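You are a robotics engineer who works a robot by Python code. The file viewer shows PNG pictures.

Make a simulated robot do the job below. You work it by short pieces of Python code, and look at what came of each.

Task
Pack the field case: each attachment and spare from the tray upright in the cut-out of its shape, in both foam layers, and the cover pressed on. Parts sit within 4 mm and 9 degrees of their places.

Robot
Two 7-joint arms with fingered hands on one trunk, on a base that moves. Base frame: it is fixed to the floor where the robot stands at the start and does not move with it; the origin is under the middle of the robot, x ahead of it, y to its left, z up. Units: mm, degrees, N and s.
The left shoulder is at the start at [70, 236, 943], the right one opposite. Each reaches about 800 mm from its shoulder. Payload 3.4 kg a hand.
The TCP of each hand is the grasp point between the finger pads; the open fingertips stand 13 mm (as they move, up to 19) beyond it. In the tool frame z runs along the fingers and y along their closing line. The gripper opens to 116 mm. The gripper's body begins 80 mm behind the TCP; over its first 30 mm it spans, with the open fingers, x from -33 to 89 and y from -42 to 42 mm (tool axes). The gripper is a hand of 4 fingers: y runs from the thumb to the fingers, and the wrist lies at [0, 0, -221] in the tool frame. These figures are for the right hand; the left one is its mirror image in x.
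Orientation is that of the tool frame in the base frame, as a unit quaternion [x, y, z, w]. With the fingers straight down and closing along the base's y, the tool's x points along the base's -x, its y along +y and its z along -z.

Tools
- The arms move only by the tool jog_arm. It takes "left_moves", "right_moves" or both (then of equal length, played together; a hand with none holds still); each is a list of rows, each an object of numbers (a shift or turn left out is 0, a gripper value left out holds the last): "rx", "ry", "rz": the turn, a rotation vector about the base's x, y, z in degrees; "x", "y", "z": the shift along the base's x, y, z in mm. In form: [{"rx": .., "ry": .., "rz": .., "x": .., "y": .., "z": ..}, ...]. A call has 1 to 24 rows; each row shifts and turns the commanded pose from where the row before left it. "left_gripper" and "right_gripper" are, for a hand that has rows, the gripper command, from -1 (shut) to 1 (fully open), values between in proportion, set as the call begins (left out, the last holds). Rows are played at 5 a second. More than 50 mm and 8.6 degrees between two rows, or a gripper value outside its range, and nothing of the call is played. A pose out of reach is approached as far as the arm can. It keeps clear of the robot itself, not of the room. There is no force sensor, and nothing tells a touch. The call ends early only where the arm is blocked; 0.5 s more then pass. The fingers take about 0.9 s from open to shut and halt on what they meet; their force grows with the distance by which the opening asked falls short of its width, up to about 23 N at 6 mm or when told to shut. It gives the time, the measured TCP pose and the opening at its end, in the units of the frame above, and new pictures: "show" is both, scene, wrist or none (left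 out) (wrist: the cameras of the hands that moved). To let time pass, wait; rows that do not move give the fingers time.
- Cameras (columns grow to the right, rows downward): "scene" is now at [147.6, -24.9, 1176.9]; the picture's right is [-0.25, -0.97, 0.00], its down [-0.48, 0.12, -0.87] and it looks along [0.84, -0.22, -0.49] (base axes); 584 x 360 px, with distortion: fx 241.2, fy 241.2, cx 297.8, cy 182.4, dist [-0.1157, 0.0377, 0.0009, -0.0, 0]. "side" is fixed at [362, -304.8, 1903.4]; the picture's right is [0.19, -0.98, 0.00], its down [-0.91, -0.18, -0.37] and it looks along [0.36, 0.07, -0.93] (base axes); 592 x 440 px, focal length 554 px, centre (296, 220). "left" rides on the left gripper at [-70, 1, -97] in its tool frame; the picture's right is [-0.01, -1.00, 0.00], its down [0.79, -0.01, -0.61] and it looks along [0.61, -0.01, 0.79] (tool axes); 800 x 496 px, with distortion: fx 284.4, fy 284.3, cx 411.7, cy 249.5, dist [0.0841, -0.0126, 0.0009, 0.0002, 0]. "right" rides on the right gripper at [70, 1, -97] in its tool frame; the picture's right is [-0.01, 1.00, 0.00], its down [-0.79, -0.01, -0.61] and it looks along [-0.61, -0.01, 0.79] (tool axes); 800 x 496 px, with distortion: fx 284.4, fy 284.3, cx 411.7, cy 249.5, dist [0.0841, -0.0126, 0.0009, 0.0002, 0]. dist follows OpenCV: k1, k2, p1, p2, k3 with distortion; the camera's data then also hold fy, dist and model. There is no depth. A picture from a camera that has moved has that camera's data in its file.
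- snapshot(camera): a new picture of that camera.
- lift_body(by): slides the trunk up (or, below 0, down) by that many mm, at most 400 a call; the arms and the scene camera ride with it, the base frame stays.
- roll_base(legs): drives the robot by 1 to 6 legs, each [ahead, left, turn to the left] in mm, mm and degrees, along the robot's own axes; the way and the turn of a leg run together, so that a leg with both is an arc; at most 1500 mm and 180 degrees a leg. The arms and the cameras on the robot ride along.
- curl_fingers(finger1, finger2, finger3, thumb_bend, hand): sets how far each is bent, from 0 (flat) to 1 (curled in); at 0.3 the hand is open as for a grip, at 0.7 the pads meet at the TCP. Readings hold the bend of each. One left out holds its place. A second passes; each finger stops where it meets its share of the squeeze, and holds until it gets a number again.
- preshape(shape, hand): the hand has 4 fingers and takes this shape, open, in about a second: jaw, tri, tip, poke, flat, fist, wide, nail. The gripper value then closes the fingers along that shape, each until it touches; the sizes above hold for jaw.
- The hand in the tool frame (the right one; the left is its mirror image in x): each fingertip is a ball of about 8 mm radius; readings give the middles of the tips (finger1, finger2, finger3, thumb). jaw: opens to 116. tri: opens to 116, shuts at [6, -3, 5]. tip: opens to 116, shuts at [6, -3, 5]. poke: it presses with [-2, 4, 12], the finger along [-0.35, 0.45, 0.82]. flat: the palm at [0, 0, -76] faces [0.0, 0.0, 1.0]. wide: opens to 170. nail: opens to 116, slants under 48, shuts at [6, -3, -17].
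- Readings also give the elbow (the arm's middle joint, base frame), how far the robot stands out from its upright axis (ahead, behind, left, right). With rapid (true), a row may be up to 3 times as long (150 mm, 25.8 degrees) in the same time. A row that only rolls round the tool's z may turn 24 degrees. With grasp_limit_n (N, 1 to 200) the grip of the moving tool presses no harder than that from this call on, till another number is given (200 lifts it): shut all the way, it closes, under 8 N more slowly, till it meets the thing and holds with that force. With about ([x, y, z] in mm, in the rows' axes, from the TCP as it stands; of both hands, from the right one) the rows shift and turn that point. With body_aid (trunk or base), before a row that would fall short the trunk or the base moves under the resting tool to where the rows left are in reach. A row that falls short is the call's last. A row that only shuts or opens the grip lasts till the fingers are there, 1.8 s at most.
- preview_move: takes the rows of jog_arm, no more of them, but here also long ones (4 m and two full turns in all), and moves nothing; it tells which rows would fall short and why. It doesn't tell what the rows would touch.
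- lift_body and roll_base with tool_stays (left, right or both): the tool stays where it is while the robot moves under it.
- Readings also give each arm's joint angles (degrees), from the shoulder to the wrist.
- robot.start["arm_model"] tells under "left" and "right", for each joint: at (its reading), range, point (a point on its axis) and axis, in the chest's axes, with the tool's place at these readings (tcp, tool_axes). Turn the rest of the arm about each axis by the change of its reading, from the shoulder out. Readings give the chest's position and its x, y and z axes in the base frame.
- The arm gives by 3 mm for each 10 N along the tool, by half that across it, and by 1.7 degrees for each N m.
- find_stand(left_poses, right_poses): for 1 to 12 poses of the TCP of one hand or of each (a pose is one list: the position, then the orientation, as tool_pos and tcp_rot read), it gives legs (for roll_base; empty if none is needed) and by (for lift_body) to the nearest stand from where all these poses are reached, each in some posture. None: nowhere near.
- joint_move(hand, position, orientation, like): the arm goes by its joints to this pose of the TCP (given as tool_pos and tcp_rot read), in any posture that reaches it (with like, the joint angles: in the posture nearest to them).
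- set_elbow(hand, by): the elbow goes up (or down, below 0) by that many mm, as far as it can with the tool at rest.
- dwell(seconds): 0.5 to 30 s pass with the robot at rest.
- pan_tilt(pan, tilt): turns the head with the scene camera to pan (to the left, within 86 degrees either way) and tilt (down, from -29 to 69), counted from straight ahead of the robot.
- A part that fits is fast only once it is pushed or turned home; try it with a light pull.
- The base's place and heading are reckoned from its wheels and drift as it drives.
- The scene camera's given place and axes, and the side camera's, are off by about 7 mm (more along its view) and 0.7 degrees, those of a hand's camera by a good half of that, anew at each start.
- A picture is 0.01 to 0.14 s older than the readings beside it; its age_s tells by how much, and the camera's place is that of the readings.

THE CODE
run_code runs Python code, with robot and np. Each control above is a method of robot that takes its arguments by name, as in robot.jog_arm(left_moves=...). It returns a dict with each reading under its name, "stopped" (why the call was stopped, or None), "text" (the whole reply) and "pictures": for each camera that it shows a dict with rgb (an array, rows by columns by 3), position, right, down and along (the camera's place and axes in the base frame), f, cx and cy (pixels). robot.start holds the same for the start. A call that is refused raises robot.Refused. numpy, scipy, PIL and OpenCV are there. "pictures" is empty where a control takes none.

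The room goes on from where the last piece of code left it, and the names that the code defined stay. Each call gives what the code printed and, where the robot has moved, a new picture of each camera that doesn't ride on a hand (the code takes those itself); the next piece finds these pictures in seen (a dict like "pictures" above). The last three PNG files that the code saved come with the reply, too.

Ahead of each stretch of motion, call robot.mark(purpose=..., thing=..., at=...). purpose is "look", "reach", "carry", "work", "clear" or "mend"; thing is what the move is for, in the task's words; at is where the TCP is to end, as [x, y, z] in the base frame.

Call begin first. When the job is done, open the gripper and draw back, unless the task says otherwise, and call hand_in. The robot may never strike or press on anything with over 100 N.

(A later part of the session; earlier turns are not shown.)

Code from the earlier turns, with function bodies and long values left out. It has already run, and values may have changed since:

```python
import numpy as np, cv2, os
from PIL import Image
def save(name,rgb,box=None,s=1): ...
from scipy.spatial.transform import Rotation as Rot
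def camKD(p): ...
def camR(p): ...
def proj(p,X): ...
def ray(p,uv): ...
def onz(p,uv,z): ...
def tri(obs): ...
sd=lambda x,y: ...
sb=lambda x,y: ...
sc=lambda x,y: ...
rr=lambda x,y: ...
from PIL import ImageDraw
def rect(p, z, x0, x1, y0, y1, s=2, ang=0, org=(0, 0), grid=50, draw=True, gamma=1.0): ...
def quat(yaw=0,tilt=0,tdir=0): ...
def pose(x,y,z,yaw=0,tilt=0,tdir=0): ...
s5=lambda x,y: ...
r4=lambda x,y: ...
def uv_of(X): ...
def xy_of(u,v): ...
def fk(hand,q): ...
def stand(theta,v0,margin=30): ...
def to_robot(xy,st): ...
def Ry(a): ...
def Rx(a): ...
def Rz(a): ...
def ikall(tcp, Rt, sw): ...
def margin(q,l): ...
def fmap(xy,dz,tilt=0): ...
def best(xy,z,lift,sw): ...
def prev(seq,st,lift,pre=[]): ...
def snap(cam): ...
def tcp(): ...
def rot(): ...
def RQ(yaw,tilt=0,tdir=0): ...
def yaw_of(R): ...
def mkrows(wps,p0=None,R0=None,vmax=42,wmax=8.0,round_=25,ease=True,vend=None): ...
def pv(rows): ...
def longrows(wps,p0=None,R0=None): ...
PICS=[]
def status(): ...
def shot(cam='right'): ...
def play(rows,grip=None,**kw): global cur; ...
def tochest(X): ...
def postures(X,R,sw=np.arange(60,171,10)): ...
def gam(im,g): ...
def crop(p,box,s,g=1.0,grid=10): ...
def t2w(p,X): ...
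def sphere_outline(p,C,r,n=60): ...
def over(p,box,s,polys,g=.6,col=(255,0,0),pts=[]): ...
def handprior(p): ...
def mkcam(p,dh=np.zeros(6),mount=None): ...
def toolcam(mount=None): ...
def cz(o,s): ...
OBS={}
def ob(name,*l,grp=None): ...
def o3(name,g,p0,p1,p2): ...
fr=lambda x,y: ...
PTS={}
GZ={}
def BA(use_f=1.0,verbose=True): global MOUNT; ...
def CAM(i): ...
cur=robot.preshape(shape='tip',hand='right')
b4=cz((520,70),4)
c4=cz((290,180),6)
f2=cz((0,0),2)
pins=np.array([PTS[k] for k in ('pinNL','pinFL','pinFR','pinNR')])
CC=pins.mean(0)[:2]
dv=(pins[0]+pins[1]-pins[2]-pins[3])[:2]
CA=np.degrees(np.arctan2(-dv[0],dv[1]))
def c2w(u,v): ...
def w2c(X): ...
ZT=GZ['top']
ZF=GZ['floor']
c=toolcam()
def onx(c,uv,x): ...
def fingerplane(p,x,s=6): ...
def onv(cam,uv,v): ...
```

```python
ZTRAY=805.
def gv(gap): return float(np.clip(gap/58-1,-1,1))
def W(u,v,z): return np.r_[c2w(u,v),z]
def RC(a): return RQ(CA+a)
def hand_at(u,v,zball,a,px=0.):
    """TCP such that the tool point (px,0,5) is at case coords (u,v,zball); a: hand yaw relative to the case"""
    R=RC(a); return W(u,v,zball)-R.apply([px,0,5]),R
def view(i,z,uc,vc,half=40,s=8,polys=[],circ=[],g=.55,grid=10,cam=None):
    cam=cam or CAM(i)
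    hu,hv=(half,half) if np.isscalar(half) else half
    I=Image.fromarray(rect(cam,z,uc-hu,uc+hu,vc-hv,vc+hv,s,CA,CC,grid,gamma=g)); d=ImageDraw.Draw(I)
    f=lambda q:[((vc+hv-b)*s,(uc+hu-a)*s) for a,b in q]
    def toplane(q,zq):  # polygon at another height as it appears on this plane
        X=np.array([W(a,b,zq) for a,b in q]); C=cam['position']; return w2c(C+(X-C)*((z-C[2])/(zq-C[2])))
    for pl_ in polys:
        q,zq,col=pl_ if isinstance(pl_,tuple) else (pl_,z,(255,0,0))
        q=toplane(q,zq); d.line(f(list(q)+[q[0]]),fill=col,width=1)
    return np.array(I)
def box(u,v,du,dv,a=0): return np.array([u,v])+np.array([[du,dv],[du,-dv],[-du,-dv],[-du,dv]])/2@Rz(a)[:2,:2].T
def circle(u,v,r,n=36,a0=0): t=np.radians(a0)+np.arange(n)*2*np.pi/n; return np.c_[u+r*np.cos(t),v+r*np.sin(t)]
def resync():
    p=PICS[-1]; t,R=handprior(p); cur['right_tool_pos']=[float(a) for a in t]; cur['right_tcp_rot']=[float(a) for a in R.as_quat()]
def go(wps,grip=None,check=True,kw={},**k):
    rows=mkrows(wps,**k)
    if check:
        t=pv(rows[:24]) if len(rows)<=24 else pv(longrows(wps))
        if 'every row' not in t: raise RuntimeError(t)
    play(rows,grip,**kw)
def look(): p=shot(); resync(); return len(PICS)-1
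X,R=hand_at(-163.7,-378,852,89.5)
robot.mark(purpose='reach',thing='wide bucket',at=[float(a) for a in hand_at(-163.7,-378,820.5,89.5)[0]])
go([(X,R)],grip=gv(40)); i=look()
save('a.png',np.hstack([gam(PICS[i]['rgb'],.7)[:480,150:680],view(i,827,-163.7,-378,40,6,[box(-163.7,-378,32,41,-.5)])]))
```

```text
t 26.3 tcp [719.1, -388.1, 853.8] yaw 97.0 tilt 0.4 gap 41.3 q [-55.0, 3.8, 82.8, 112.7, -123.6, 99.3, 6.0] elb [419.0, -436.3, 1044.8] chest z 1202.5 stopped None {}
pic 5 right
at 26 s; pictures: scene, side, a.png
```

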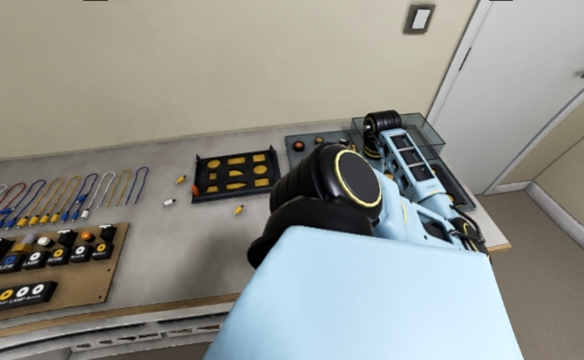

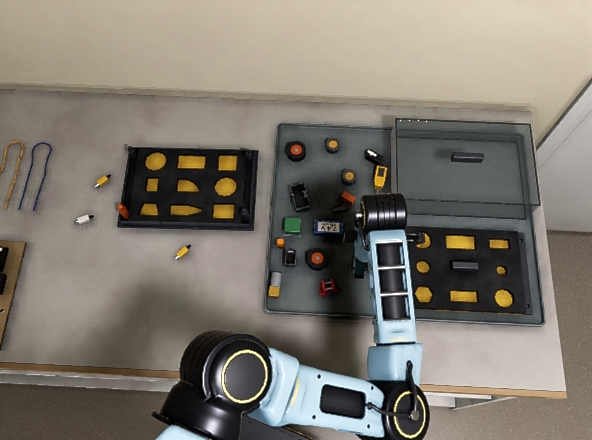

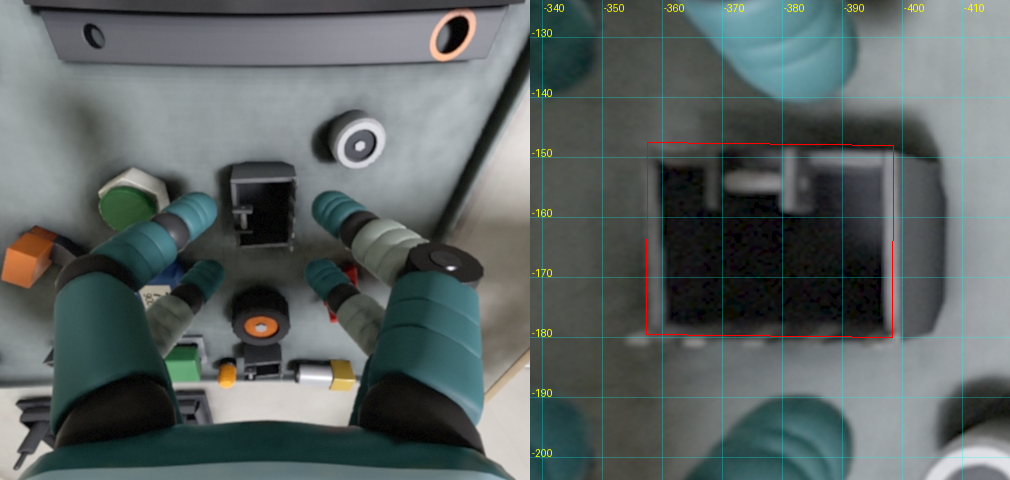

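```python
print(X,PICS[5]['tcp'],PICS[5]['hp'][0])
X,R=hand_at(-164.3,-378.2,820.5,89.5)
go([(X,R)],vmax=20); print(X)
play([dict(x=0.)],grip=-1,grasp_limit_n=12); print(cur['right_fingertips'])
i=look(); print(tcp())
save('a.png',gam(PICS[i]['rgb'],.6)[100:400,250:580],None,3)
```

```text
[ 720.06 -389.55  857.  ] [ 719.1 -388.1  853.8] [ 718.78 -388.23  854.01]
t 27.4 tcp [719.8, -390.4, 828.6] yaw 97.2 tilt 0.2 gap 41.3 q [-54.0, 3.0, 79.6, 110.4, -126.5, 95.3, 4.6] elb [414.6, -432.5, 1039.5] chest z 1202.5 stopped None {}
[ 719.49 -389.83  825.5 ]
t 28.5 tcp [719.8, -390.0, 828.8] yaw 97.4 tilt 0.2 gap 30.2 q [-54.1, 3.1, 79.6, 110.5, -126.4, 95.4, 4.6] elb [415.8, -431.1, 1039.4] chest z 1202.5 stopped None {}
[[19.3, 20.9, 3.9], [-19.5, 20.8, 3.7], [-19.0, -21.7, 4.1], [18.2, -21.6, 4.0]]
pic 6 right
[ 720.06 -389.73  828.54]
at 29 s; pictures: scene, side, a.png
```

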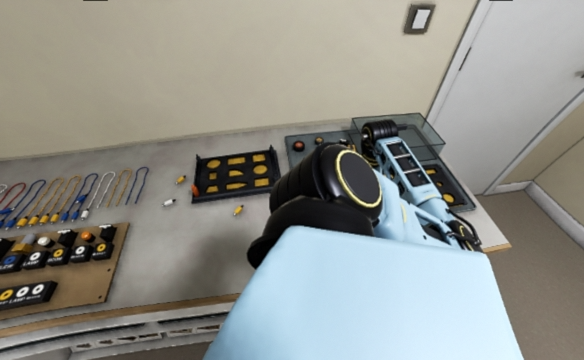

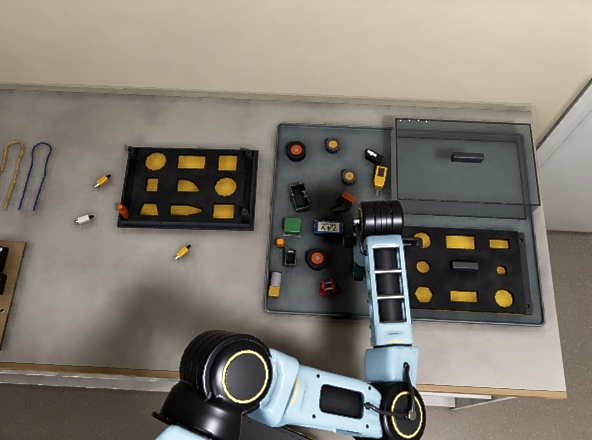

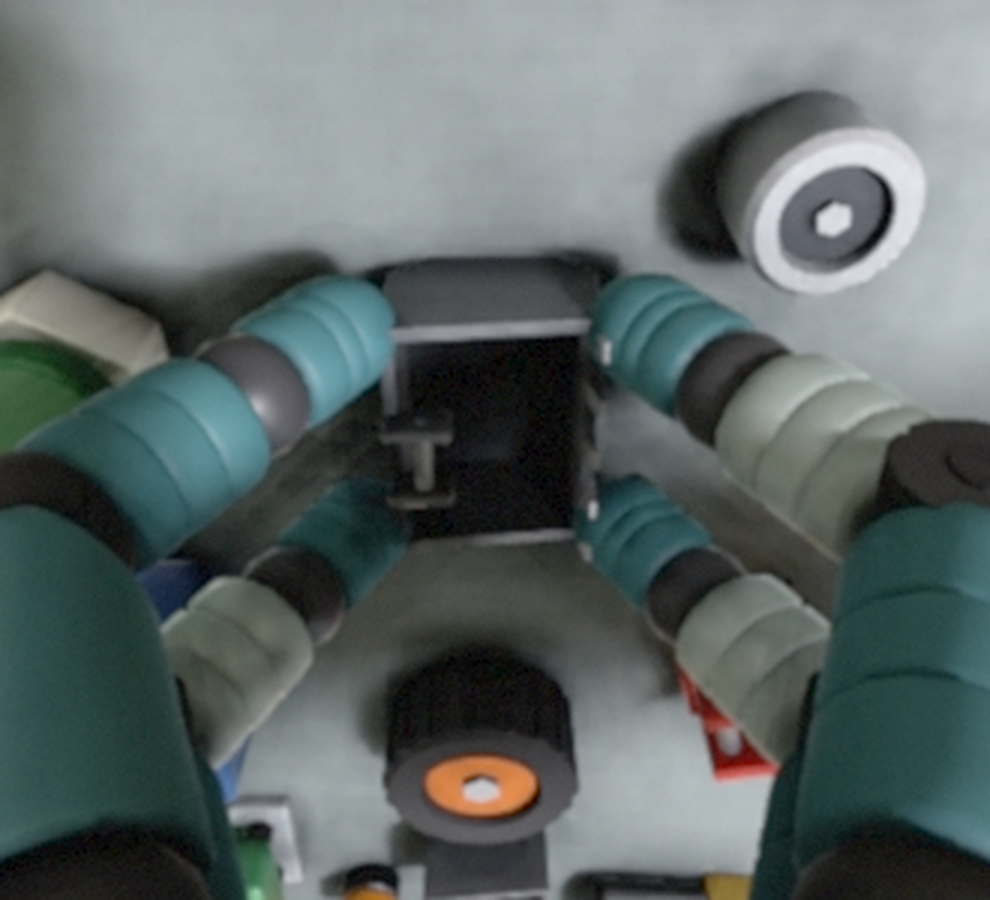

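```python
ig=6; TG=tcp().copy(); RG=rot()
part=np.array([-164.3,-378.2,-.5])
def carry_pose(TG,RG,part,dest,dz):
    """hand pose that brings a part gripped at (TG,RG) from part=(u,v,a) to dest=(u,v,a), raised by dz"""
    D=Rot.from_euler('z',dest[2]-part[2],degrees=True)
    X=W(dest[0],dest[1],TG[2]+dz)+D.apply(TG-W(part[0],part[1],TG[2]))
    return X,RQ(yaw_of(RG)+dest[2]-part[2])
dest=np.array([-59,-78.8,0])
X,R=carry_pose(TG,RG,part,dest,ZT+9-ZTRAY)
robot.mark(purpose='carry',thing='wide bucket to its cut-out in the lower layer',at=[float(a) for a in X-[0,0,15]])
go([(np.r_[TG[:2],887],RG),(np.r_[X[:2],887],R),(X,R)],round_=20); print(X)
i=look(); print(tcp())
def inhand(i,ig,part):
    """part pose in picture i if it has not slipped since picture ig"""
    a,b=CAM(ig),CAM(i); X=b['tcp']+(b['rot']*a['rot'].inv()).apply(W(part[0],part[1],ZTRAY)-a['tcp'])
    return np.r_[w2c(X),part[2]+(yaw_of(b['rot'])-yaw_of(a['rot'])+180)%360-180],X[2]
ph,zb=inhand(i,ig,part); print(ph,zb)
save('a.png',np.hstack([view(ig,827,part[0],part[1],35,7,[box(*part[:2],32,41,part[2])]),view(i,zb+22,ph[0],ph[1],35,7,[box(*ph[:2],32,41,ph[2])])]))
CUT={'wide':box(-59,-78.8,36.6,46),'square':box(58.5,-79,42,42),'long':box(58.6,1,36,62),'small':box(-.3,81.2,35.4,26),
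'hook':np.array([(15.3,27),(15.3,6),(8,-9),(-10.7,-25.3),(-15.9,-22),(-15.9,27)]),'trap':np.array([(-42.7,68),(-42.7,94.2),(-73.4,104),(-73.4,58.5)]),
'probe':np.array([(-45.5,35.6),(-45.5,-3),(-54,-33.5),(-63,-33.5),(-71.5,-3),(-71.8,35.7)]),'cFL':circle(58,81,24,12),'cMR':circle(-.5,-79,24,12)}
save('b.png',view(i,ZT,-30,-75,(65,60),7,[(q,ZT,(0,255,0)) for q in CUT.values()]))
```

```text
t 31.5 tcp [784.8, -80.2, 848.0] yaw 97.4 tilt 0.4 gap 30.2 q [-37.1, 49.4, 42.6, 103.5, -121.2, 95.0, 54.9] elb [618.2, -335.9, 1062.3] chest z 1202.9 stopped None {}
[784.13 -78.88 850.84]
pic 7 right
[784.07 -80.15 847.77]
[-59.22 -80.13  -0.49] 824.2276184672946
at 31 s; pictures: scene, side, a.png, b.png
```

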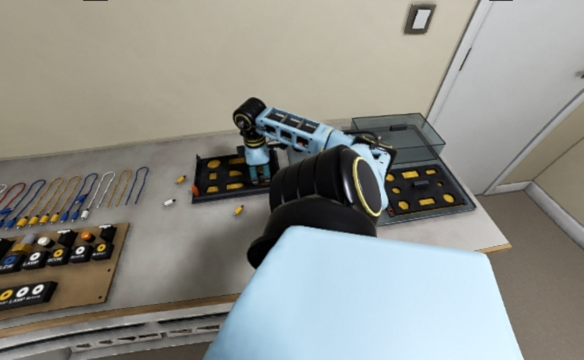

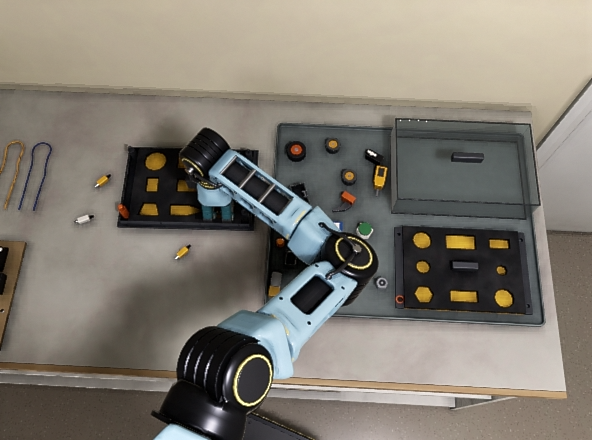

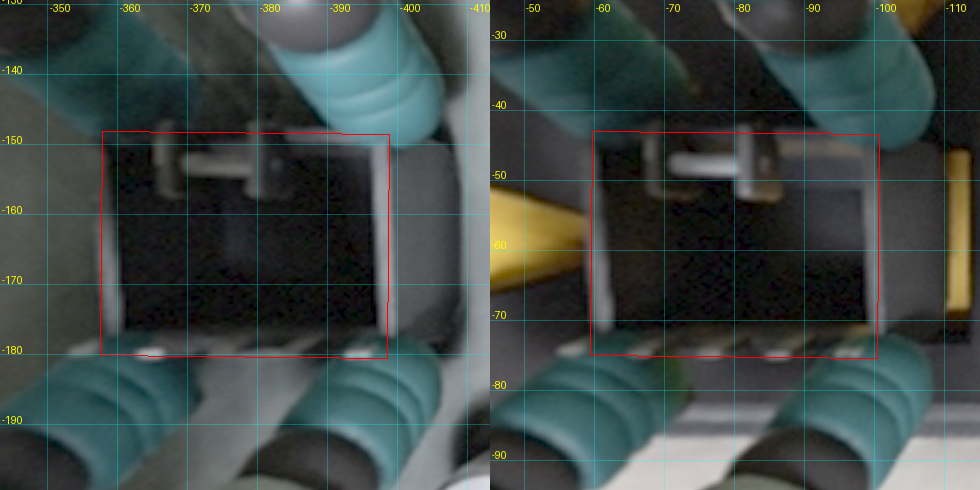

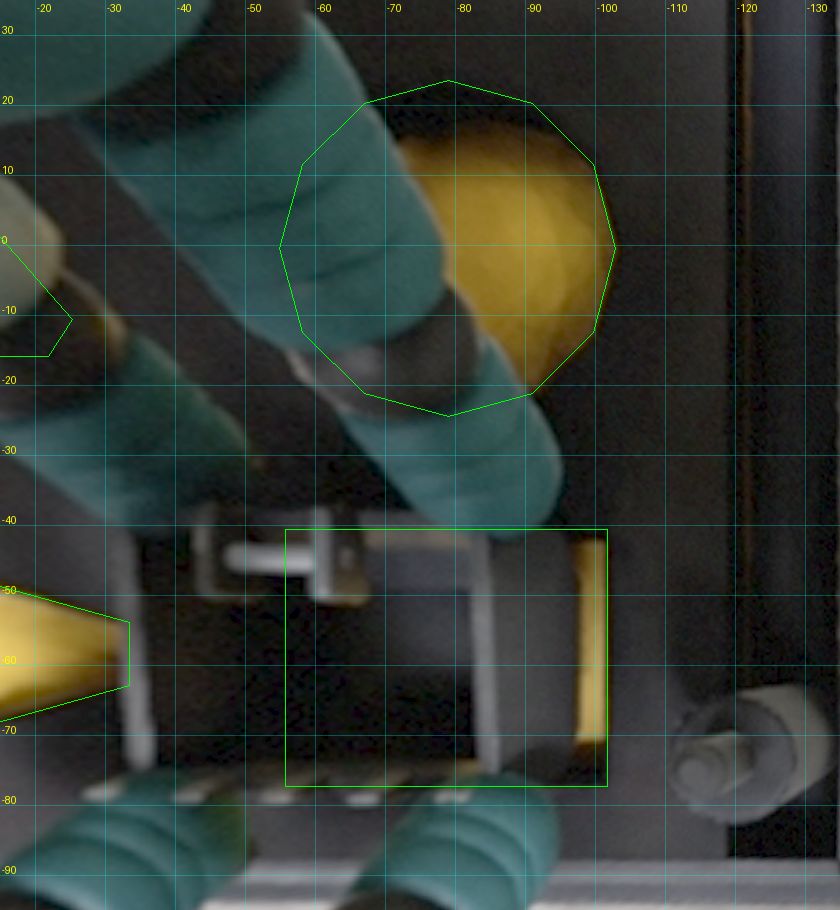

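```python
def lower(ph,zb,dest,zfloor,gap=.5,vmax=10):
    d=c2w(*dest[:2])-c2w(*ph[:2]); D=Rot.from_euler('z',dest[2]-ph[2],degrees=True)
    t=tcp(); pw=W(ph[0],ph[1],t[2]); X=pw+np.r_[d,0]+D.apply(t-pw); R=RQ(yaw_of(rot())+dest[2]-ph[2])
    dz=zfloor+gap-zb
    go([(X+[0,0,dz*.3],R),(X+[0,0,dz],R)],vmax=vmax,round_=2); print('aim',X+[0,0,dz]); return X+[0,0,dz]
lower(np.array([-58.6,-79.9,-.3]),zb,dest,ZF)
i=look(); print(tcp()); ph,zb=inhand(i,ig,part); print(ph,zb)
save('a.png',view(i,zb+22,ph[0],ph[1],35,7,[box(*ph[:2],32,41,ph[2]),(CUT['wide'],ZT,(0,255,0))]))
save('b.png',fingerplane(PICS[6],19,5))
```

```text
t 32.3 tcp [783.6, -79.8, 837.6] yaw 98.0 tilt 0.3 gap 30.2 q [-36.8, 49.1, 40.9, 102.4, -121.7, 93.0, 54.2] elb [616.7, -339.9, 1055.7] chest z 1202.9 stopped None {}
aim [783.53 -79.11 836.09]
pic 8 right
[783.45 -79.   836.74]
[-59.7  -78.69   0.04] 813.203002050657
at 32 s; pictures: scene, side, a.png, b.png
```

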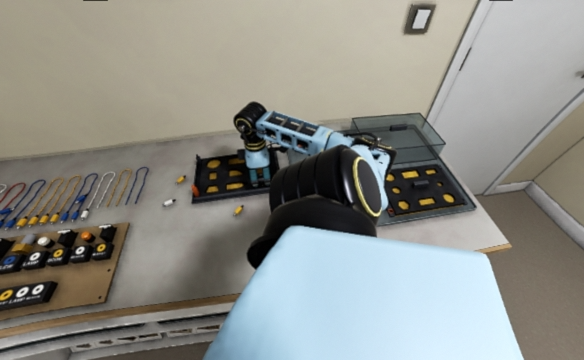

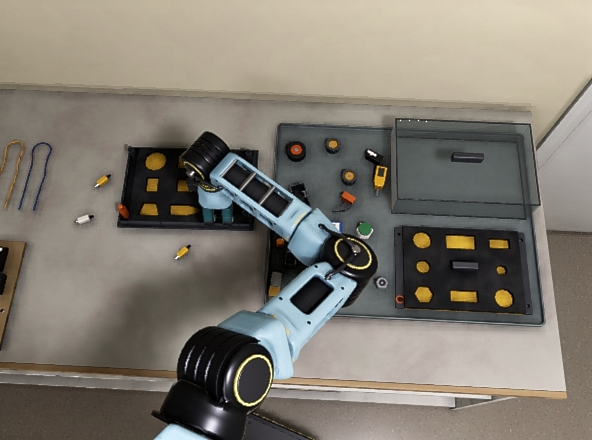

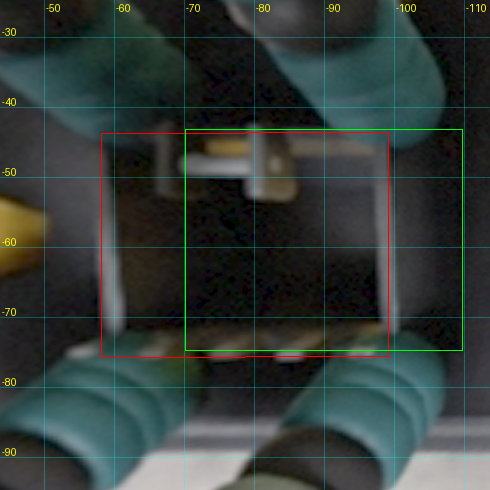

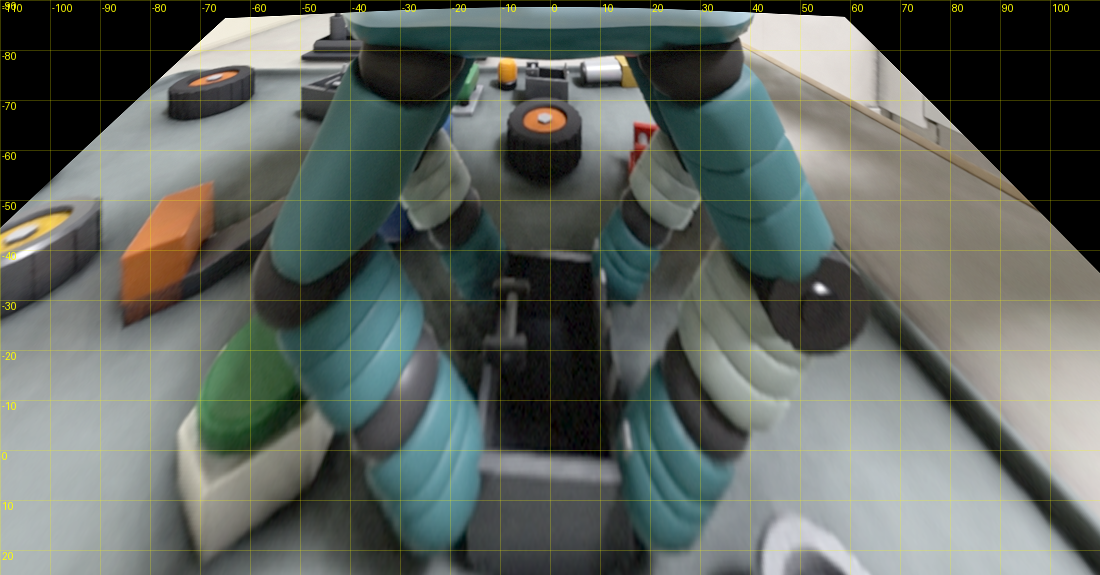

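```python
from matplotlib.path import Path as MPath
```

```text
Traceback (most recent call last):
  File "code36", line 2, in <module>
    from matplotlib.path import Path as MPath
ModuleNotFoundError: No module named 'matplotlib'
at 32 s; pictures: none, as the robot has not moved
```

```python
OB={'wheelB':(circle(-160.5,-282,21),825),'wheelA':(circle(90,-231,21),825),'swA':(circle(106,-312,16.5),824),'swB':(circle(29,-349,16.5),824),
'hex':(circle(-94,-380,17),824),'batt':(box(-90.5,-303.5,27,55),824.5),'gsq':(box(-89,-227,32,32),828),'gsqp':(box(-89,-227,38,38),808.5),'beacon':(circle(-128,-204,8),826),
'smallb':(box(-161,-226.5,32,21),830),'motor':(box(-213,-200,54,20),825),'idler':(circle(-208.5,-411,11),824),'longb':(box(-23,-241,57,32,-14),830),
'hook':(box(-23,-343,14,28,32),828.3),'probe':(box(28,-414,50,20,-7),827),'servo':(box(77,-405,36,14,56),824),'cover':(box(45,-576,200,288),884),'upper':(box(-163,-577,176,275),821),
'wideb':(box(-59,-78.8,32,41),836)}
for k,(a,b) in dict(NL=(-69.5,127.4),FL=(69.5,127.4),FR=(69.5,-127.4),NR=(-69.5,-127.4)).items():
    OB['post'+k]=(circle(a,b,8),845); OB['pin'+k]=(circle(a,b,5 if k=='NL' else 3),857)
def finger_spheres(yt,x,sg):
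    ym=np.interp(yt,[8,21.5,40,66],[38,44,50,56]); zm=np.interp(yt,[8,21.5,40,66],[-37,-40,-43,-46]); S=[]
    for f in np.linspace(0,1,11): S.append([x,sg*(yt+(ym-yt)*f),5+(zm-5)*f,8+3*f])
    for f in np.linspace(.1,1,8): S.append([x,sg*(ym+(26-ym)*f),zm+(-83-zm)*f,12])
    return S
def clearance(X,R,gaps,skip=(),show=4):
    """gaps: (front pair gaps, back pair gaps) to test"""
    S=[]
    for x,gl in zip((19,-19),gaps):
        for g in gl:
            for sg in (1,-1): S+=finger_spheres(g/2+8,x,sg)
    S=np.array(S); Pw=X+R.apply(S[:,:3]); uv=w2c(Pw); out={}
    for k,(poly,zt) in OB.items():
        if k in skip: continue
        c_=np.asarray(poly,np.float32).reshape(-1,1,2)
        if np.linalg.norm(c_.mean((0,1))-uv.mean(0))>320: continue
        dh=np.array([max(0,-cv2.pointPolygonTest(c_,(float(a),float(b)),True)) for a,b in uv]); dz=np.maximum(0,Pw[:,2]-zt)
        out[k]=round(float((np.hypot(dh,dz)-S[:,3]).min()),1)
    return sorted(out.items(),key=lambda a:a[1])[:show]
def release(gap,thing,up):
    robot.mark(purpose='clear',thing=thing,at=[float(a) for a in np.r_[tcp()[:2],up]])
    play([dict(x=0.)],grip=gv(gap))
def hop(X,R,zc=884,grip=None,dv=None,**k):
    t=tcp(); zc=max(zc,X[2]+12)
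    go([(np.r_[t[:2],max(zc,t[2]+1)],rot()),(np.r_[X[:2],zc],R,dv),(X,R)],grip=grip,round_=20,**k); print('aim',X)
X,R=hand_at(-205,-305,858,190,19)
print(postures(X,R,np.array([100.,115,130]))); print(postures(X+[0,0,20],R,np.array([100.,115,130])))
release(39,'wide bucket',880)
robot.mark(purpose='reach',thing='red hitch plate',at=[float(a) for a in X-[0,0,36]])
hop(X,R,878)
i=look(); save('a.png',gam(PICS[i]['rgb'],.7),None,2); save('b.png',view(i,826,-205,-305,40,8))
```

```text
[[ 100.    -73.92   -1.96   69.1   133.52 -116.34   86.19  -75.36]
 [ 115.    -60.3    -6.43   74.66  133.52 -123.84   97.56  -81.93]
 [ 130.    -46.19   -9.44   81.17  133.52 -132.96  107.86  -90.27]]
[[ 100.    -75.09   -2.01   72.64  135.28 -113.08   88.38  -74.89]
 [ 115.    -61.16   -5.69   77.86  135.28 -120.65  100.17  -80.87]
 [ 130.    -46.86   -7.99   83.85  135.28 -129.91  110.97  -88.78]]
t 33.7 tcp [783.5, -79.6, 837.7] yaw 98.0 tilt 0.3 gap 39.4 q [-36.8, 49.0, 40.9, 102.5, -121.7, 92.9, 54.2] elb [616.7, -339.9, 1055.7] chest z 1202.9 stopped None {}
t 38.1 tcp [654.0, -329.0, 863.7] yaw -162.2 tilt 0.2 gap 39.8 q [-59.1, -6.3, 75.8, 132.9, -123.9, 98.8, -83.0] elb [367.5, -434.3, 1053.6] chest z 1201.9 stopped None {}
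aim [ 651.22 -328.55  863.  ]
pic 9 right
at 38 s; pictures: scene, side, a.png, b.png
```

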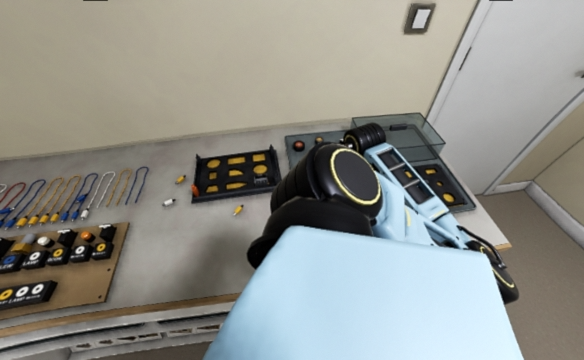

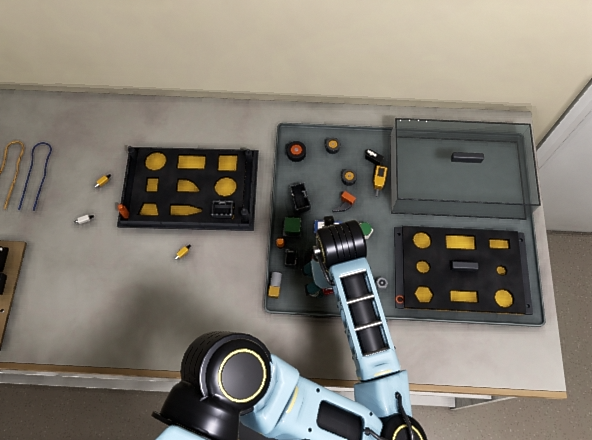

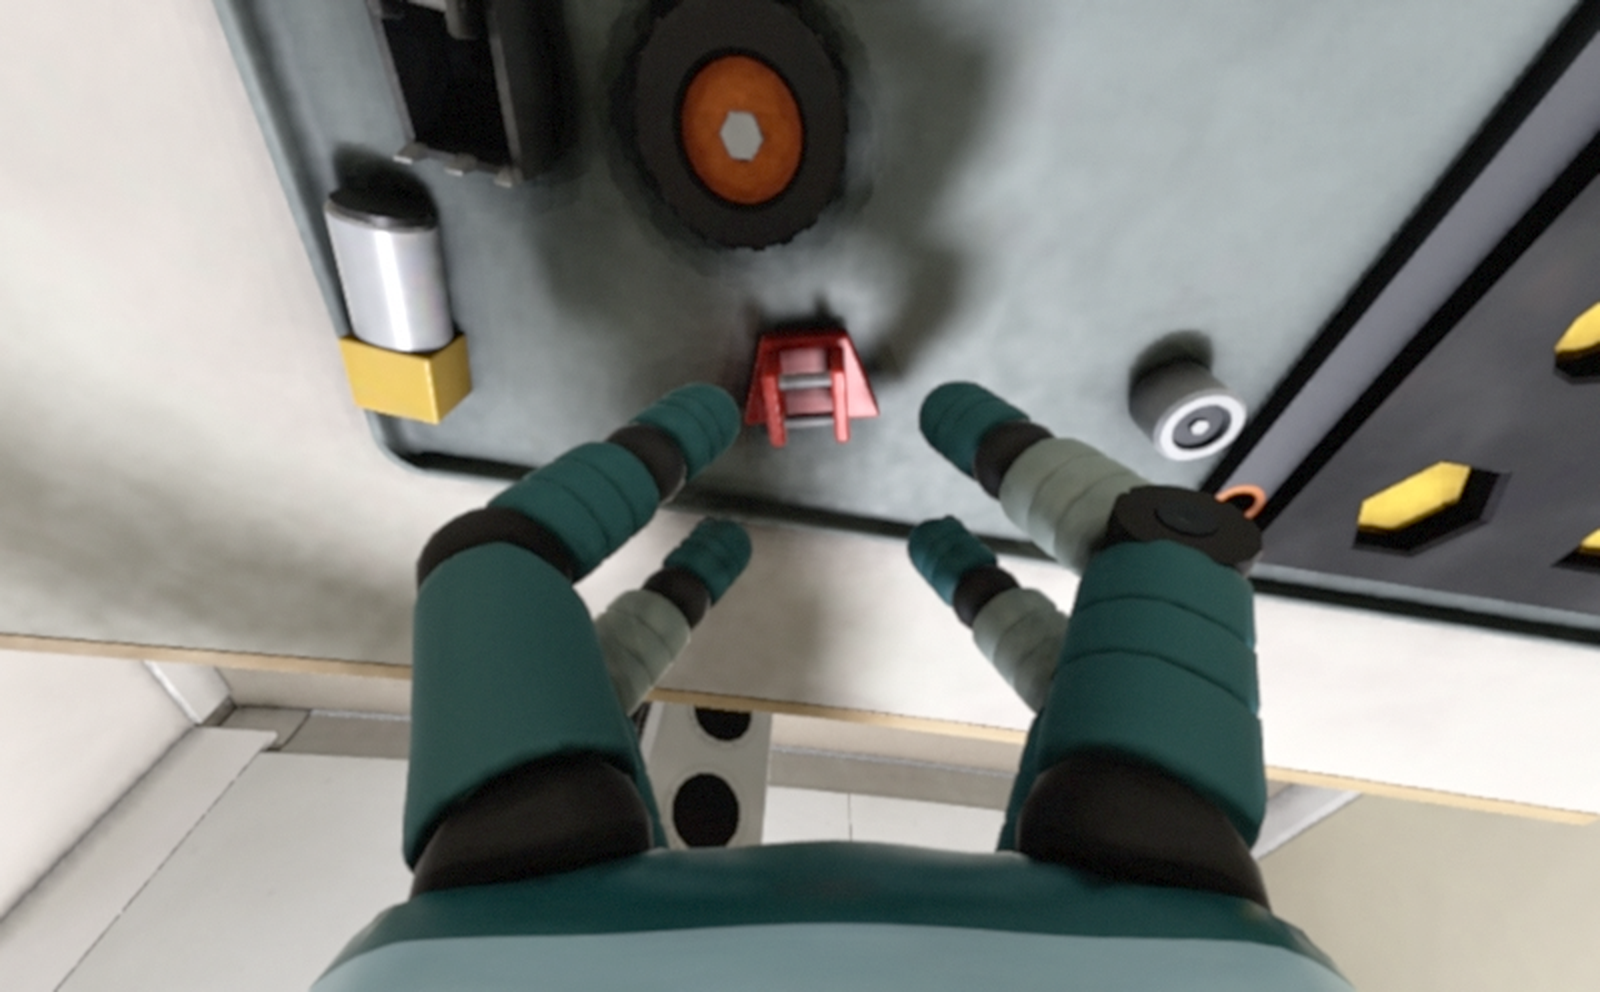

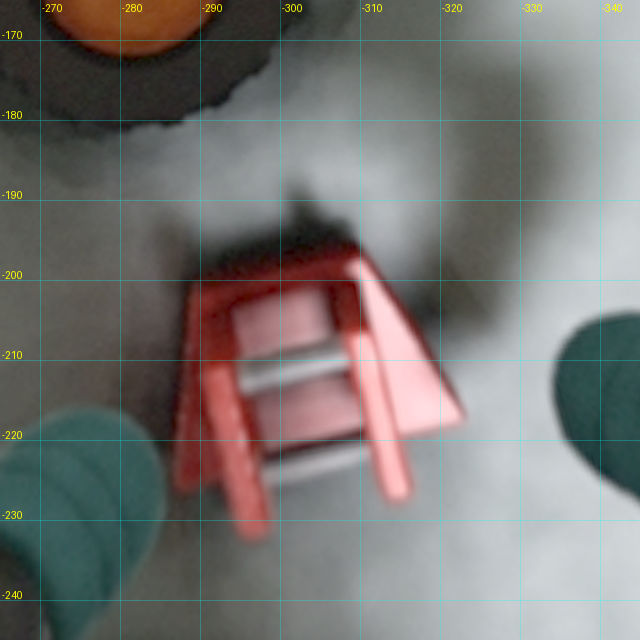

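```python
def replane(i,uv,z0,z1):
    C=CAM(i)['position']; X=np.array([W(a,b,z0) for a,b in uv]); return w2c(C+(X-C)*((z1-C[2])/(z0-C[2])))
pl_=[(-197.5,-310.5),(-202,-289.5),(-226.5,-287),(-217.5,-323)]; ear=[(-210.5,-290.5),(-232.5,-295.5),(-227.3,-316.5),(-206,-311.3)]
for z in (808,809,811): q=replane(9,pl_,826,z); print(z,q.round(1).tolist(),q.mean(0))
for z in (824,826,828,830): q=replane(9,ear,826,z); print(z,q.round(1).tolist(),q.mean(0))
E=replane(9,ear,826,828); Pq=replane(9,pl_,826,809)
save('a.png',np.hstack([view(k,828,-213,-304,35,6,[(E,828,(0,255,0)),(Pq,809,(0,255,255))]) for k in (9,4,2,5)]))
```

```text
808 [[-204.5, -312.4], [-209.6, -288.7], [-237.3, -285.9], [-227.1, -326.5]] [-219.64 -303.37]
809 [[-204.1, -312.3], [-209.2, -288.7], [-236.7, -285.9], [-226.6, -326.3]] [-219.15 -303.32]
811 [[-203.4, -312.1], [-208.3, -288.8], [-235.5, -286.1], [-225.5, -325.9]] [-218.18 -303.22]
824 [[-211.5, -290.4], [-233.8, -295.5], [-228.5, -316.8], [-206.9, -311.5]] [-220.17 -303.56]
826 [[-210.5, -290.5], [-232.5, -295.5], [-227.3, -316.5], [-206.0, -311.3]] [-219.07 -303.45]
828 [[-209.5, -290.6], [-231.2, -295.5], [-226.1, -316.2], [-205.1, -311.1]] [-217.98 -303.34]
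830 [[-208.6, -290.7], [-229.9, -295.5], [-224.9, -315.9], [-204.2, -310.9]] [-216.89 -303.23]
at 38 s; pictures: a.png
```

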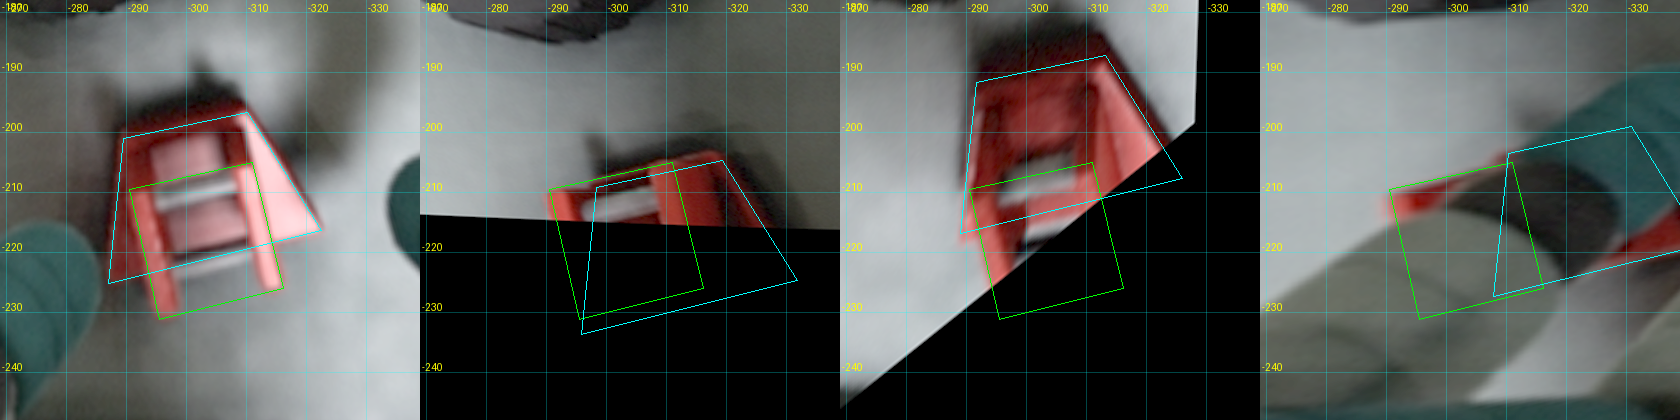

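```python
print('rim',w2c(onz(CAM(9),np.array([f2(500,470),f2(800,520),f2(1000,548)]),808)))
def pick(part,zball,a,px,gap,force=12,off=(0,0)):
    global ig,TG,RG
    X,R=hand_at(part[0]+off[0],part[1]+off[1],zball,a,px); t=tcp()
    go([(np.r_[X[:2],max(X[2]+(t[2]-X[2])*.55,min(t[2],X[2]+22))],R),(X,R)],grip=gv(gap),vmax=18,round_=5); print('aim',X)
    e=X-tcp()
    if np.linalg.norm(e[:2])>2.2 or abs(e[2])>2.2: go([(X,R)],vmax=18)
    play([dict(x=0.)],grip=-1,grasp_limit_n=force); print(cur['right_fingertips'])
    ig=look(); TG=tcp().copy(); RG=rot()
def carry(part,dest,thing,zfloor=None,ztop=None,zc=None,above=11,dv=None):
    global ph,zb,ip
    zfloor=zfloor or ZF; ztop=ztop or ZT
    X,R=carry_pose(TG,RG,part,dest,ztop+above-ZTRAY); zc=zc or TG[2]+(863-ZTRAY)
    robot.mark(purpose='carry',thing=thing,at=[float(a) for a in X-[0,0,above+ztop-zfloor]])
    hop(X,R,zc,dv=dv); ip=look(); ph,zb=inhand(ip,ig,part); print('part now',ph,zb)
def xf(poly,a,b):
    return (np.asarray(poly)-a[:2])@Rz(b[2]-a[2])[:2,:2].T+b[:2]
def show_hold(polys,part,half=35,s=6,cut=None,ztop=None):
    """polys: [(outline on the tray, height above the bottom)]"""
    h0=polys[0][1]; ztop=ztop or ZT
    A=view(ig,ZTRAY+h0,part[0],part[1],half,s,[(q,ZTRAY+h,(255,0,0)) for q,h in polys])
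    B=view(ip,zb+h0,ph[0],ph[1],half,s,[(xf(q,part,ph),zb+h,(255,0,0)) for q,h in polys]+[(q,ztop,(0,255,0)) for q in (cut or CUT).values()])
    C_=view(ip,ztop,ph[0],ph[1],half*2,s/2,[(q,ztop,(0,255,0)) for q in (cut or CUT).values()],grid=20)
    save('a.png',np.hstack([A,B,C_]))
part=np.array([-218.5,-303.3,13.4]); dest=np.array([-58.1,81.2,0]); polys=[(E,23),(Pq,4)]
print(clearance(*hand_at(part[0],part[1],821,193.4,19),([30,21],[30,15,0])))
X,R=hand_at(dest[0],dest[1],828,180,19); print(clearance(X,R,([28,21],[28,0])),postures(X,R,np.array([115.])))
```

```text
rim [[-268.43 -208.58]
 [-273.26 -308.43]
 [-274.01 -383.21]]
[('wheelB', 33.4), ('smallb', 51.6), ('motor', 52.6), ('idler', 56.1)]
[('pinNL', -0.4), ('postNL', 1.4), ('wideb', 91.3), ('postFL', 110.7)] [[ 115.      8.     58.83   -6.63   87.89 -120.95   91.19  -19.13]]
at 38 s; pictures: none, as the robot has not moved
```

```python
X,R=hand_at(dest[0]+5,dest[1],829,180,19); print(clearance(X,R,([27,21],[27,0])))
off=Rz(13.4)[:2,:2]@[5,0]
pick(part,822,193.4,19,30,off=off)
carry(part,dest,'red hitch plate to the trapezoid cut-out')
show_hold(polys,part)
```

```text
[('pinNL', 4.0), ('postNL', 5.2), ('wideb', 91.8), ('postFL', 105.9)]
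t 39.3 tcp [641.3, -325.9, 824.8] yaw -158.9 tilt 0.2 gap 29.5 q [-58.1, -10.1, 69.5, 131.6, -130.2, 93.1, -87.9] elb [351.8, -427.6, 1048.3] chest z 1202.1 stopped None {}
aim [ 642.65 -327.94  827.  ]
t 39.9 tcp [641.5, -328.5, 828.4] yaw -158.9 tilt 0.3 gap 29.6 q [-58.4, -9.9, 70.2, 131.5, -129.5, 93.3, -88.2] elb [353.3, -425.5, 1046.5] chest z 1202.1 stopped None {}
t 41.1 tcp [641.5, -328.6, 828.5] yaw -158.9 tilt 0.3 gap 13.6 q [-58.4, -9.9, 70.2, 131.5, -129.5, 93.3, -88.2] elb [354.1, -426.3, 1048.2] chest z 1202.1 stopped None {}
[[19.5, 19.3, 5.6], [-19.1, 8.9, 5.4], [-18.6, -8.1, 4.2], [18.9, -18.4, 5.6]]
pic 10 right
t 44.5 tcp [750.2, 77.4, 850.9] yaw -172.1 tilt 0.6 gap 11.6 q [10.8, 66.6, -12.6, 88.9, -112.6, 89.0, -16.9] elb [677.8, -216.8, 1094.0] chest z 1201.1 stopped None {}
aim [748.4   77.4  852.78]
pic 11 right
part now [-56.86  80.31   0.12] 828.4245201953426
at 44 s; pictures: scene, side, a.png
```

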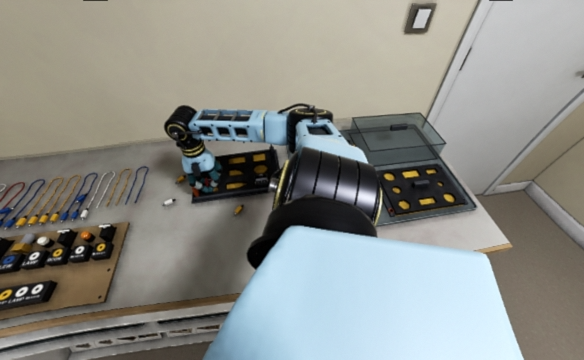

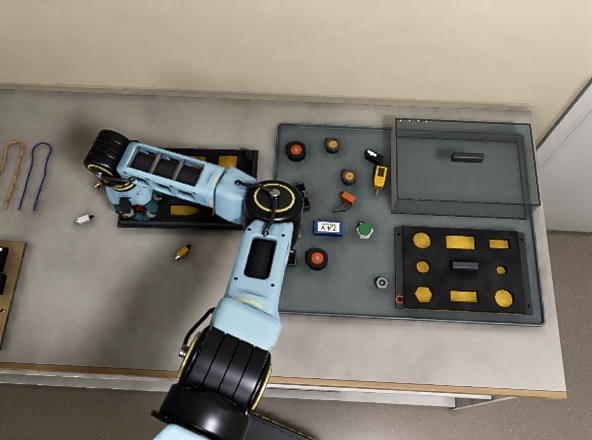

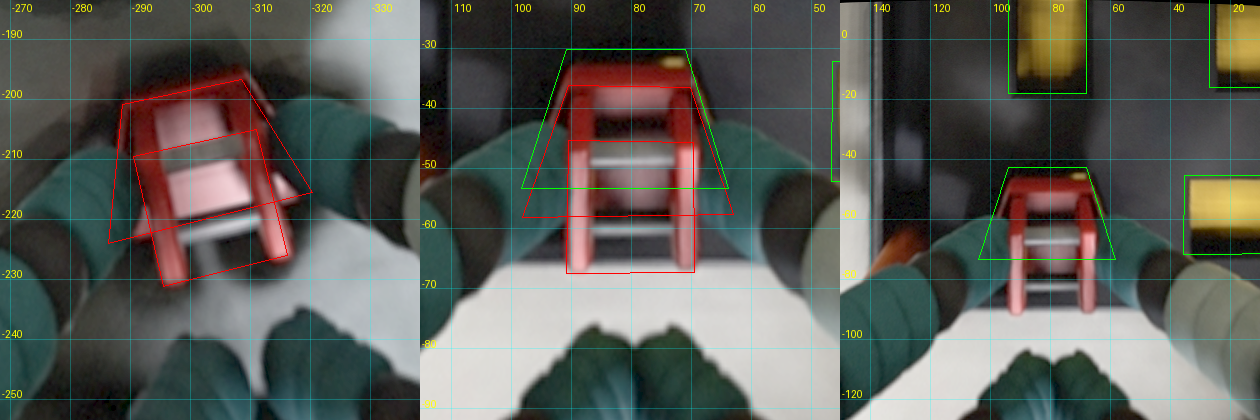

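```python
def cmp(*ids,box_=(350,150,480,290),s=4,g=.6): return np.hstack([crop(PICS[k],box_,s,g) for k in ids])
save('a.png',cmp(10,11,box_=(365,150,465,260),s=7))
```

```text
at 44 s; pictures: a.png
```

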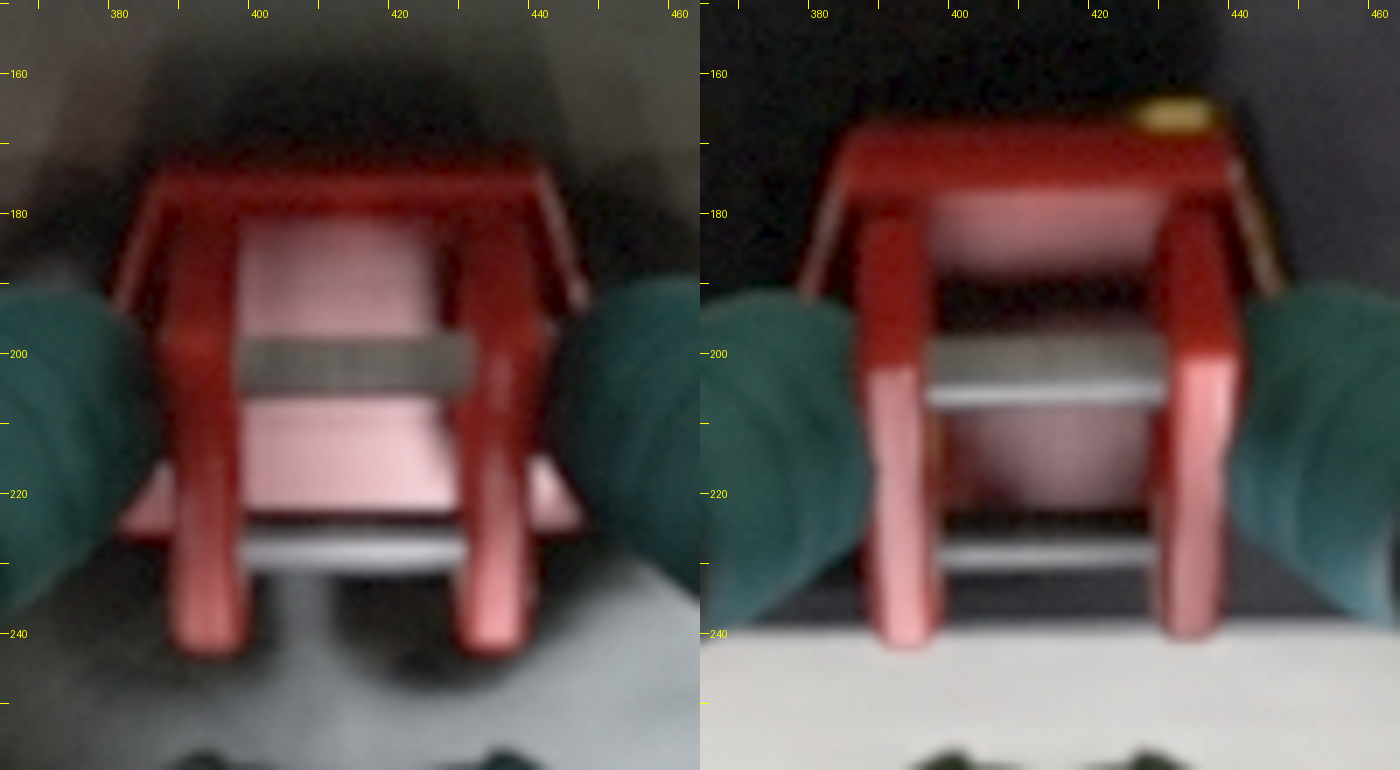

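```python
hp=lambda k:handprior(PICS[k])[0]
e9=np.array([1.7,-1,1.5])+hp(9)-[654,-329,863.7]; aim10=np.array([642.65,-327.94,827.])
e10a=e9+np.array([641.3,-325.9,824.8])-aim10; e10=e10a+hp(10)-aim10; e11=e10+hp(11)-[748.4,77.4,852.78]
ERR=[np.array(e,float) for e in [(.6,.7,.6),(.5,-.7,1.3),(.1,-1.6,2.3),(-.3,-1.3,1.5),(-.3,-.1,2.3),(-1.6,1.2,-.7),(-1,1.3,2.3),(-1.1,0,-.8),(-1.1,-.5,.8),e9,e10a,e10,e11]]
print(e9,e10a,e10,e11,np.mean(ERR,0),np.std(ERR,0))
CMD=hp(11)-e11; CMDR=RQ(yaw_of(rot()))
def play(rows,grip=None,quiet=False,**kw):
    global cur,CMD,CMDR
    for i in range(0,len(rows),24):
        a=dict(right_moves=rows[i:i+24],**kw)
        if grip is not None: a['right_gripper']=float(grip)
        cur=robot.jog_arm(**a)
        for r_ in rows[i:i+24]:
            CMD=CMD+[r_.get(k,0) for k in 'xyz']; CMDR=Rot.from_rotvec(np.radians([r_.get(k,0) for k in ('rx','ry','rz')]))*CMDR
        if cur['stopped'] or any('short' in k for k in cur): print(cur['text']); raise RuntimeError('stopped')
    if not quiet: print('t',cur['clock'],'tcp',cur['right_tool_pos'],'yaw %.1f'%yaw_of(rot()),'gap',cur['right_finger_gap'],'q',[round(a) for a in cur['right_joint angles']],'err',tcp()-CMD,np.degrees((rot()*CMDR.inv()).as_rotvec()))
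def go(wps,grip=None,check=True,kw={},trust=None,**k):
    L=np.linalg.norm(np.asarray(wps[-1][0])-tcp()); mean=np.mean(ERR[-15:],0)
    w=trust if trust is not None else (0.8 if L<18 else 0.4 if L<60 else 0.)
    b=mean+w*(tcp()-CMD-mean)
    rows=mkrows(wps,p0=CMD+b,R0=CMDR,**k)
    if check:
        t=pv(rows) if len(rows)<=24 else pv(longrows(wps))
        if 'every row' not in t: raise RuntimeError(t)
    play(rows,grip,**kw); ERR.append(tcp()-CMD)
def lower(ph,zb,dest,zfloor,gap=.5,vmax=8,ztop=None):
    ztop=ztop or ZT
    d=c2w(*dest[:2])-c2w(*ph[:2]); D=Rot.from_euler('z',dest[2]-ph[2],degrees=True)
    t=tcp(); pw=W(ph[0],ph[1],t[2]); X=pw+np.r_[d,0]+D.apply(t-pw); R=RQ(yaw_of(CMDR)+dest[2]-ph[2])
    dz=zfloor+gap-zb
    go([(X+[0,0,min(-1,ztop+4-zb)],R),(X+[0,0,dz],R)],vmax=vmax,round_=2); print('aim',X+[0,0,dz]); return X+[0,0,dz]
lower(np.array([-54.6,80.5,0]),zb,np.array([-57.3,81.2,0]),ZF,gap=1.2)
ip=look(); ph,zb=inhand(ip,ig,part); print(ph,zb); show_hold(polys,part)
```

```text
[ 1.42 -1.61  0.34] [ 0.07  0.43 -1.86] [-0.48 -0.12 -0.39] [ 1.17 -0.78 -1.08] [-0.16 -0.24  0.51] [0.88 0.93 1.34]
t 46.5 tcp [748.3, 79.6, 837.7] yaw -172.1 gap 11.5 q [10, 66, -14, 88, -114, 87, -17] err [1.92 1.85 0.02] [-0.15  0.56  0.08]
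aim [747.28  77.08 836.92]
pic 12 right
[-59.84  82.05   0.14] 814.5521061767389
at 46 s; pictures: scene, side, a.png
```

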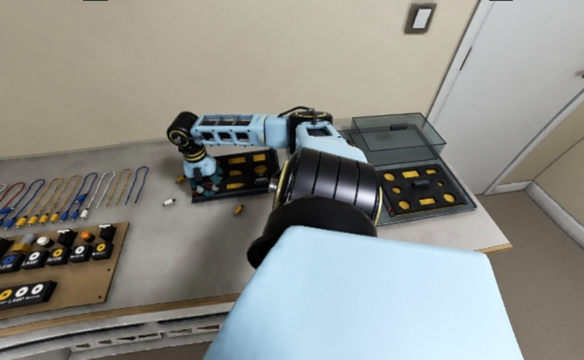

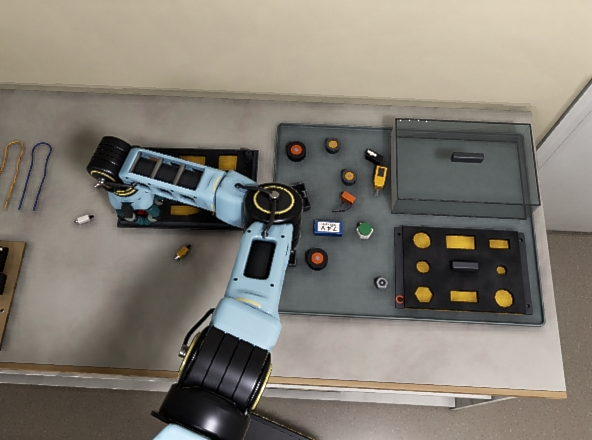

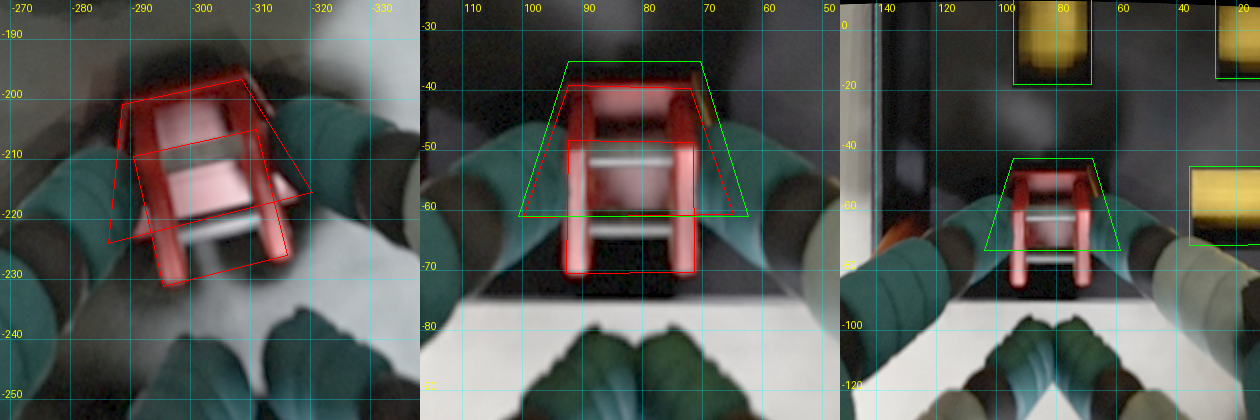

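```python
ZTRAY=804.
def leave(gap,thing,up=30):
    t=tcp(); release(gap,thing,t[2]+up); go([(t+[0,0,up],CMDR)],ease=True); return look()
i0=leave(27,'red hitch plate'); OB['red']=(box(-58,81.2,24,22),836)
X,R=hand_at(-160.5,-282,850,180); print(clearance(*hand_at(-160.5,-282,818.5,180),([38],[38]),skip=['wheelB']))
robot.mark(purpose='reach',thing='near big wheel',at=[float(a) for a in X-[0,0,31]])
hop(X,R,878,grip=gv(38)); i=look()
save('a.png',np.hstack([view(i0,816.5,-58,81,35,7,[(CUT['trap'],ZT,(0,255,0)),(xf(Pq,part,dest),816.5,(255,255,0))]),view(i,824.5,-160.5,-282,35,7,[circle(-160.5,-282,21),circle(-160.5,-282,12)])]))
```

```text
t 47.6 tcp [748.3, 79.6, 837.9] yaw -172.1 gap 26.9 q [10, 66, -13, 88, -114, 87, -17] err [1.92 1.85 0.22] [-0.15  0.56  0.08]
t 48.4 tcp [745.7, 77.8, 868.6] yaw -172.2 gap 26.6 q [10, 68, -12, 91, -111, 90, -15] err [-0.38  0.46  0.77] [-0.02  0.23 -0.03]
pic 13 right
[('smallb', 3.6), ('gsqp', 28.1), ('gsq', 28.4), ('batt', 29.0)]
t 51.2 tcp [711.3, -294.0, 856.2] yaw -172.1 gap 38.5 q [-59, 10, 71, 124, -122, 97, -64] err [ 0.95 -0.06  1.69] [0.11 0.12 0.18]
aim [ 710.32 -293.99  855.  ]
pic 14 right
at 51 s; pictures: scene, side, a.png
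```

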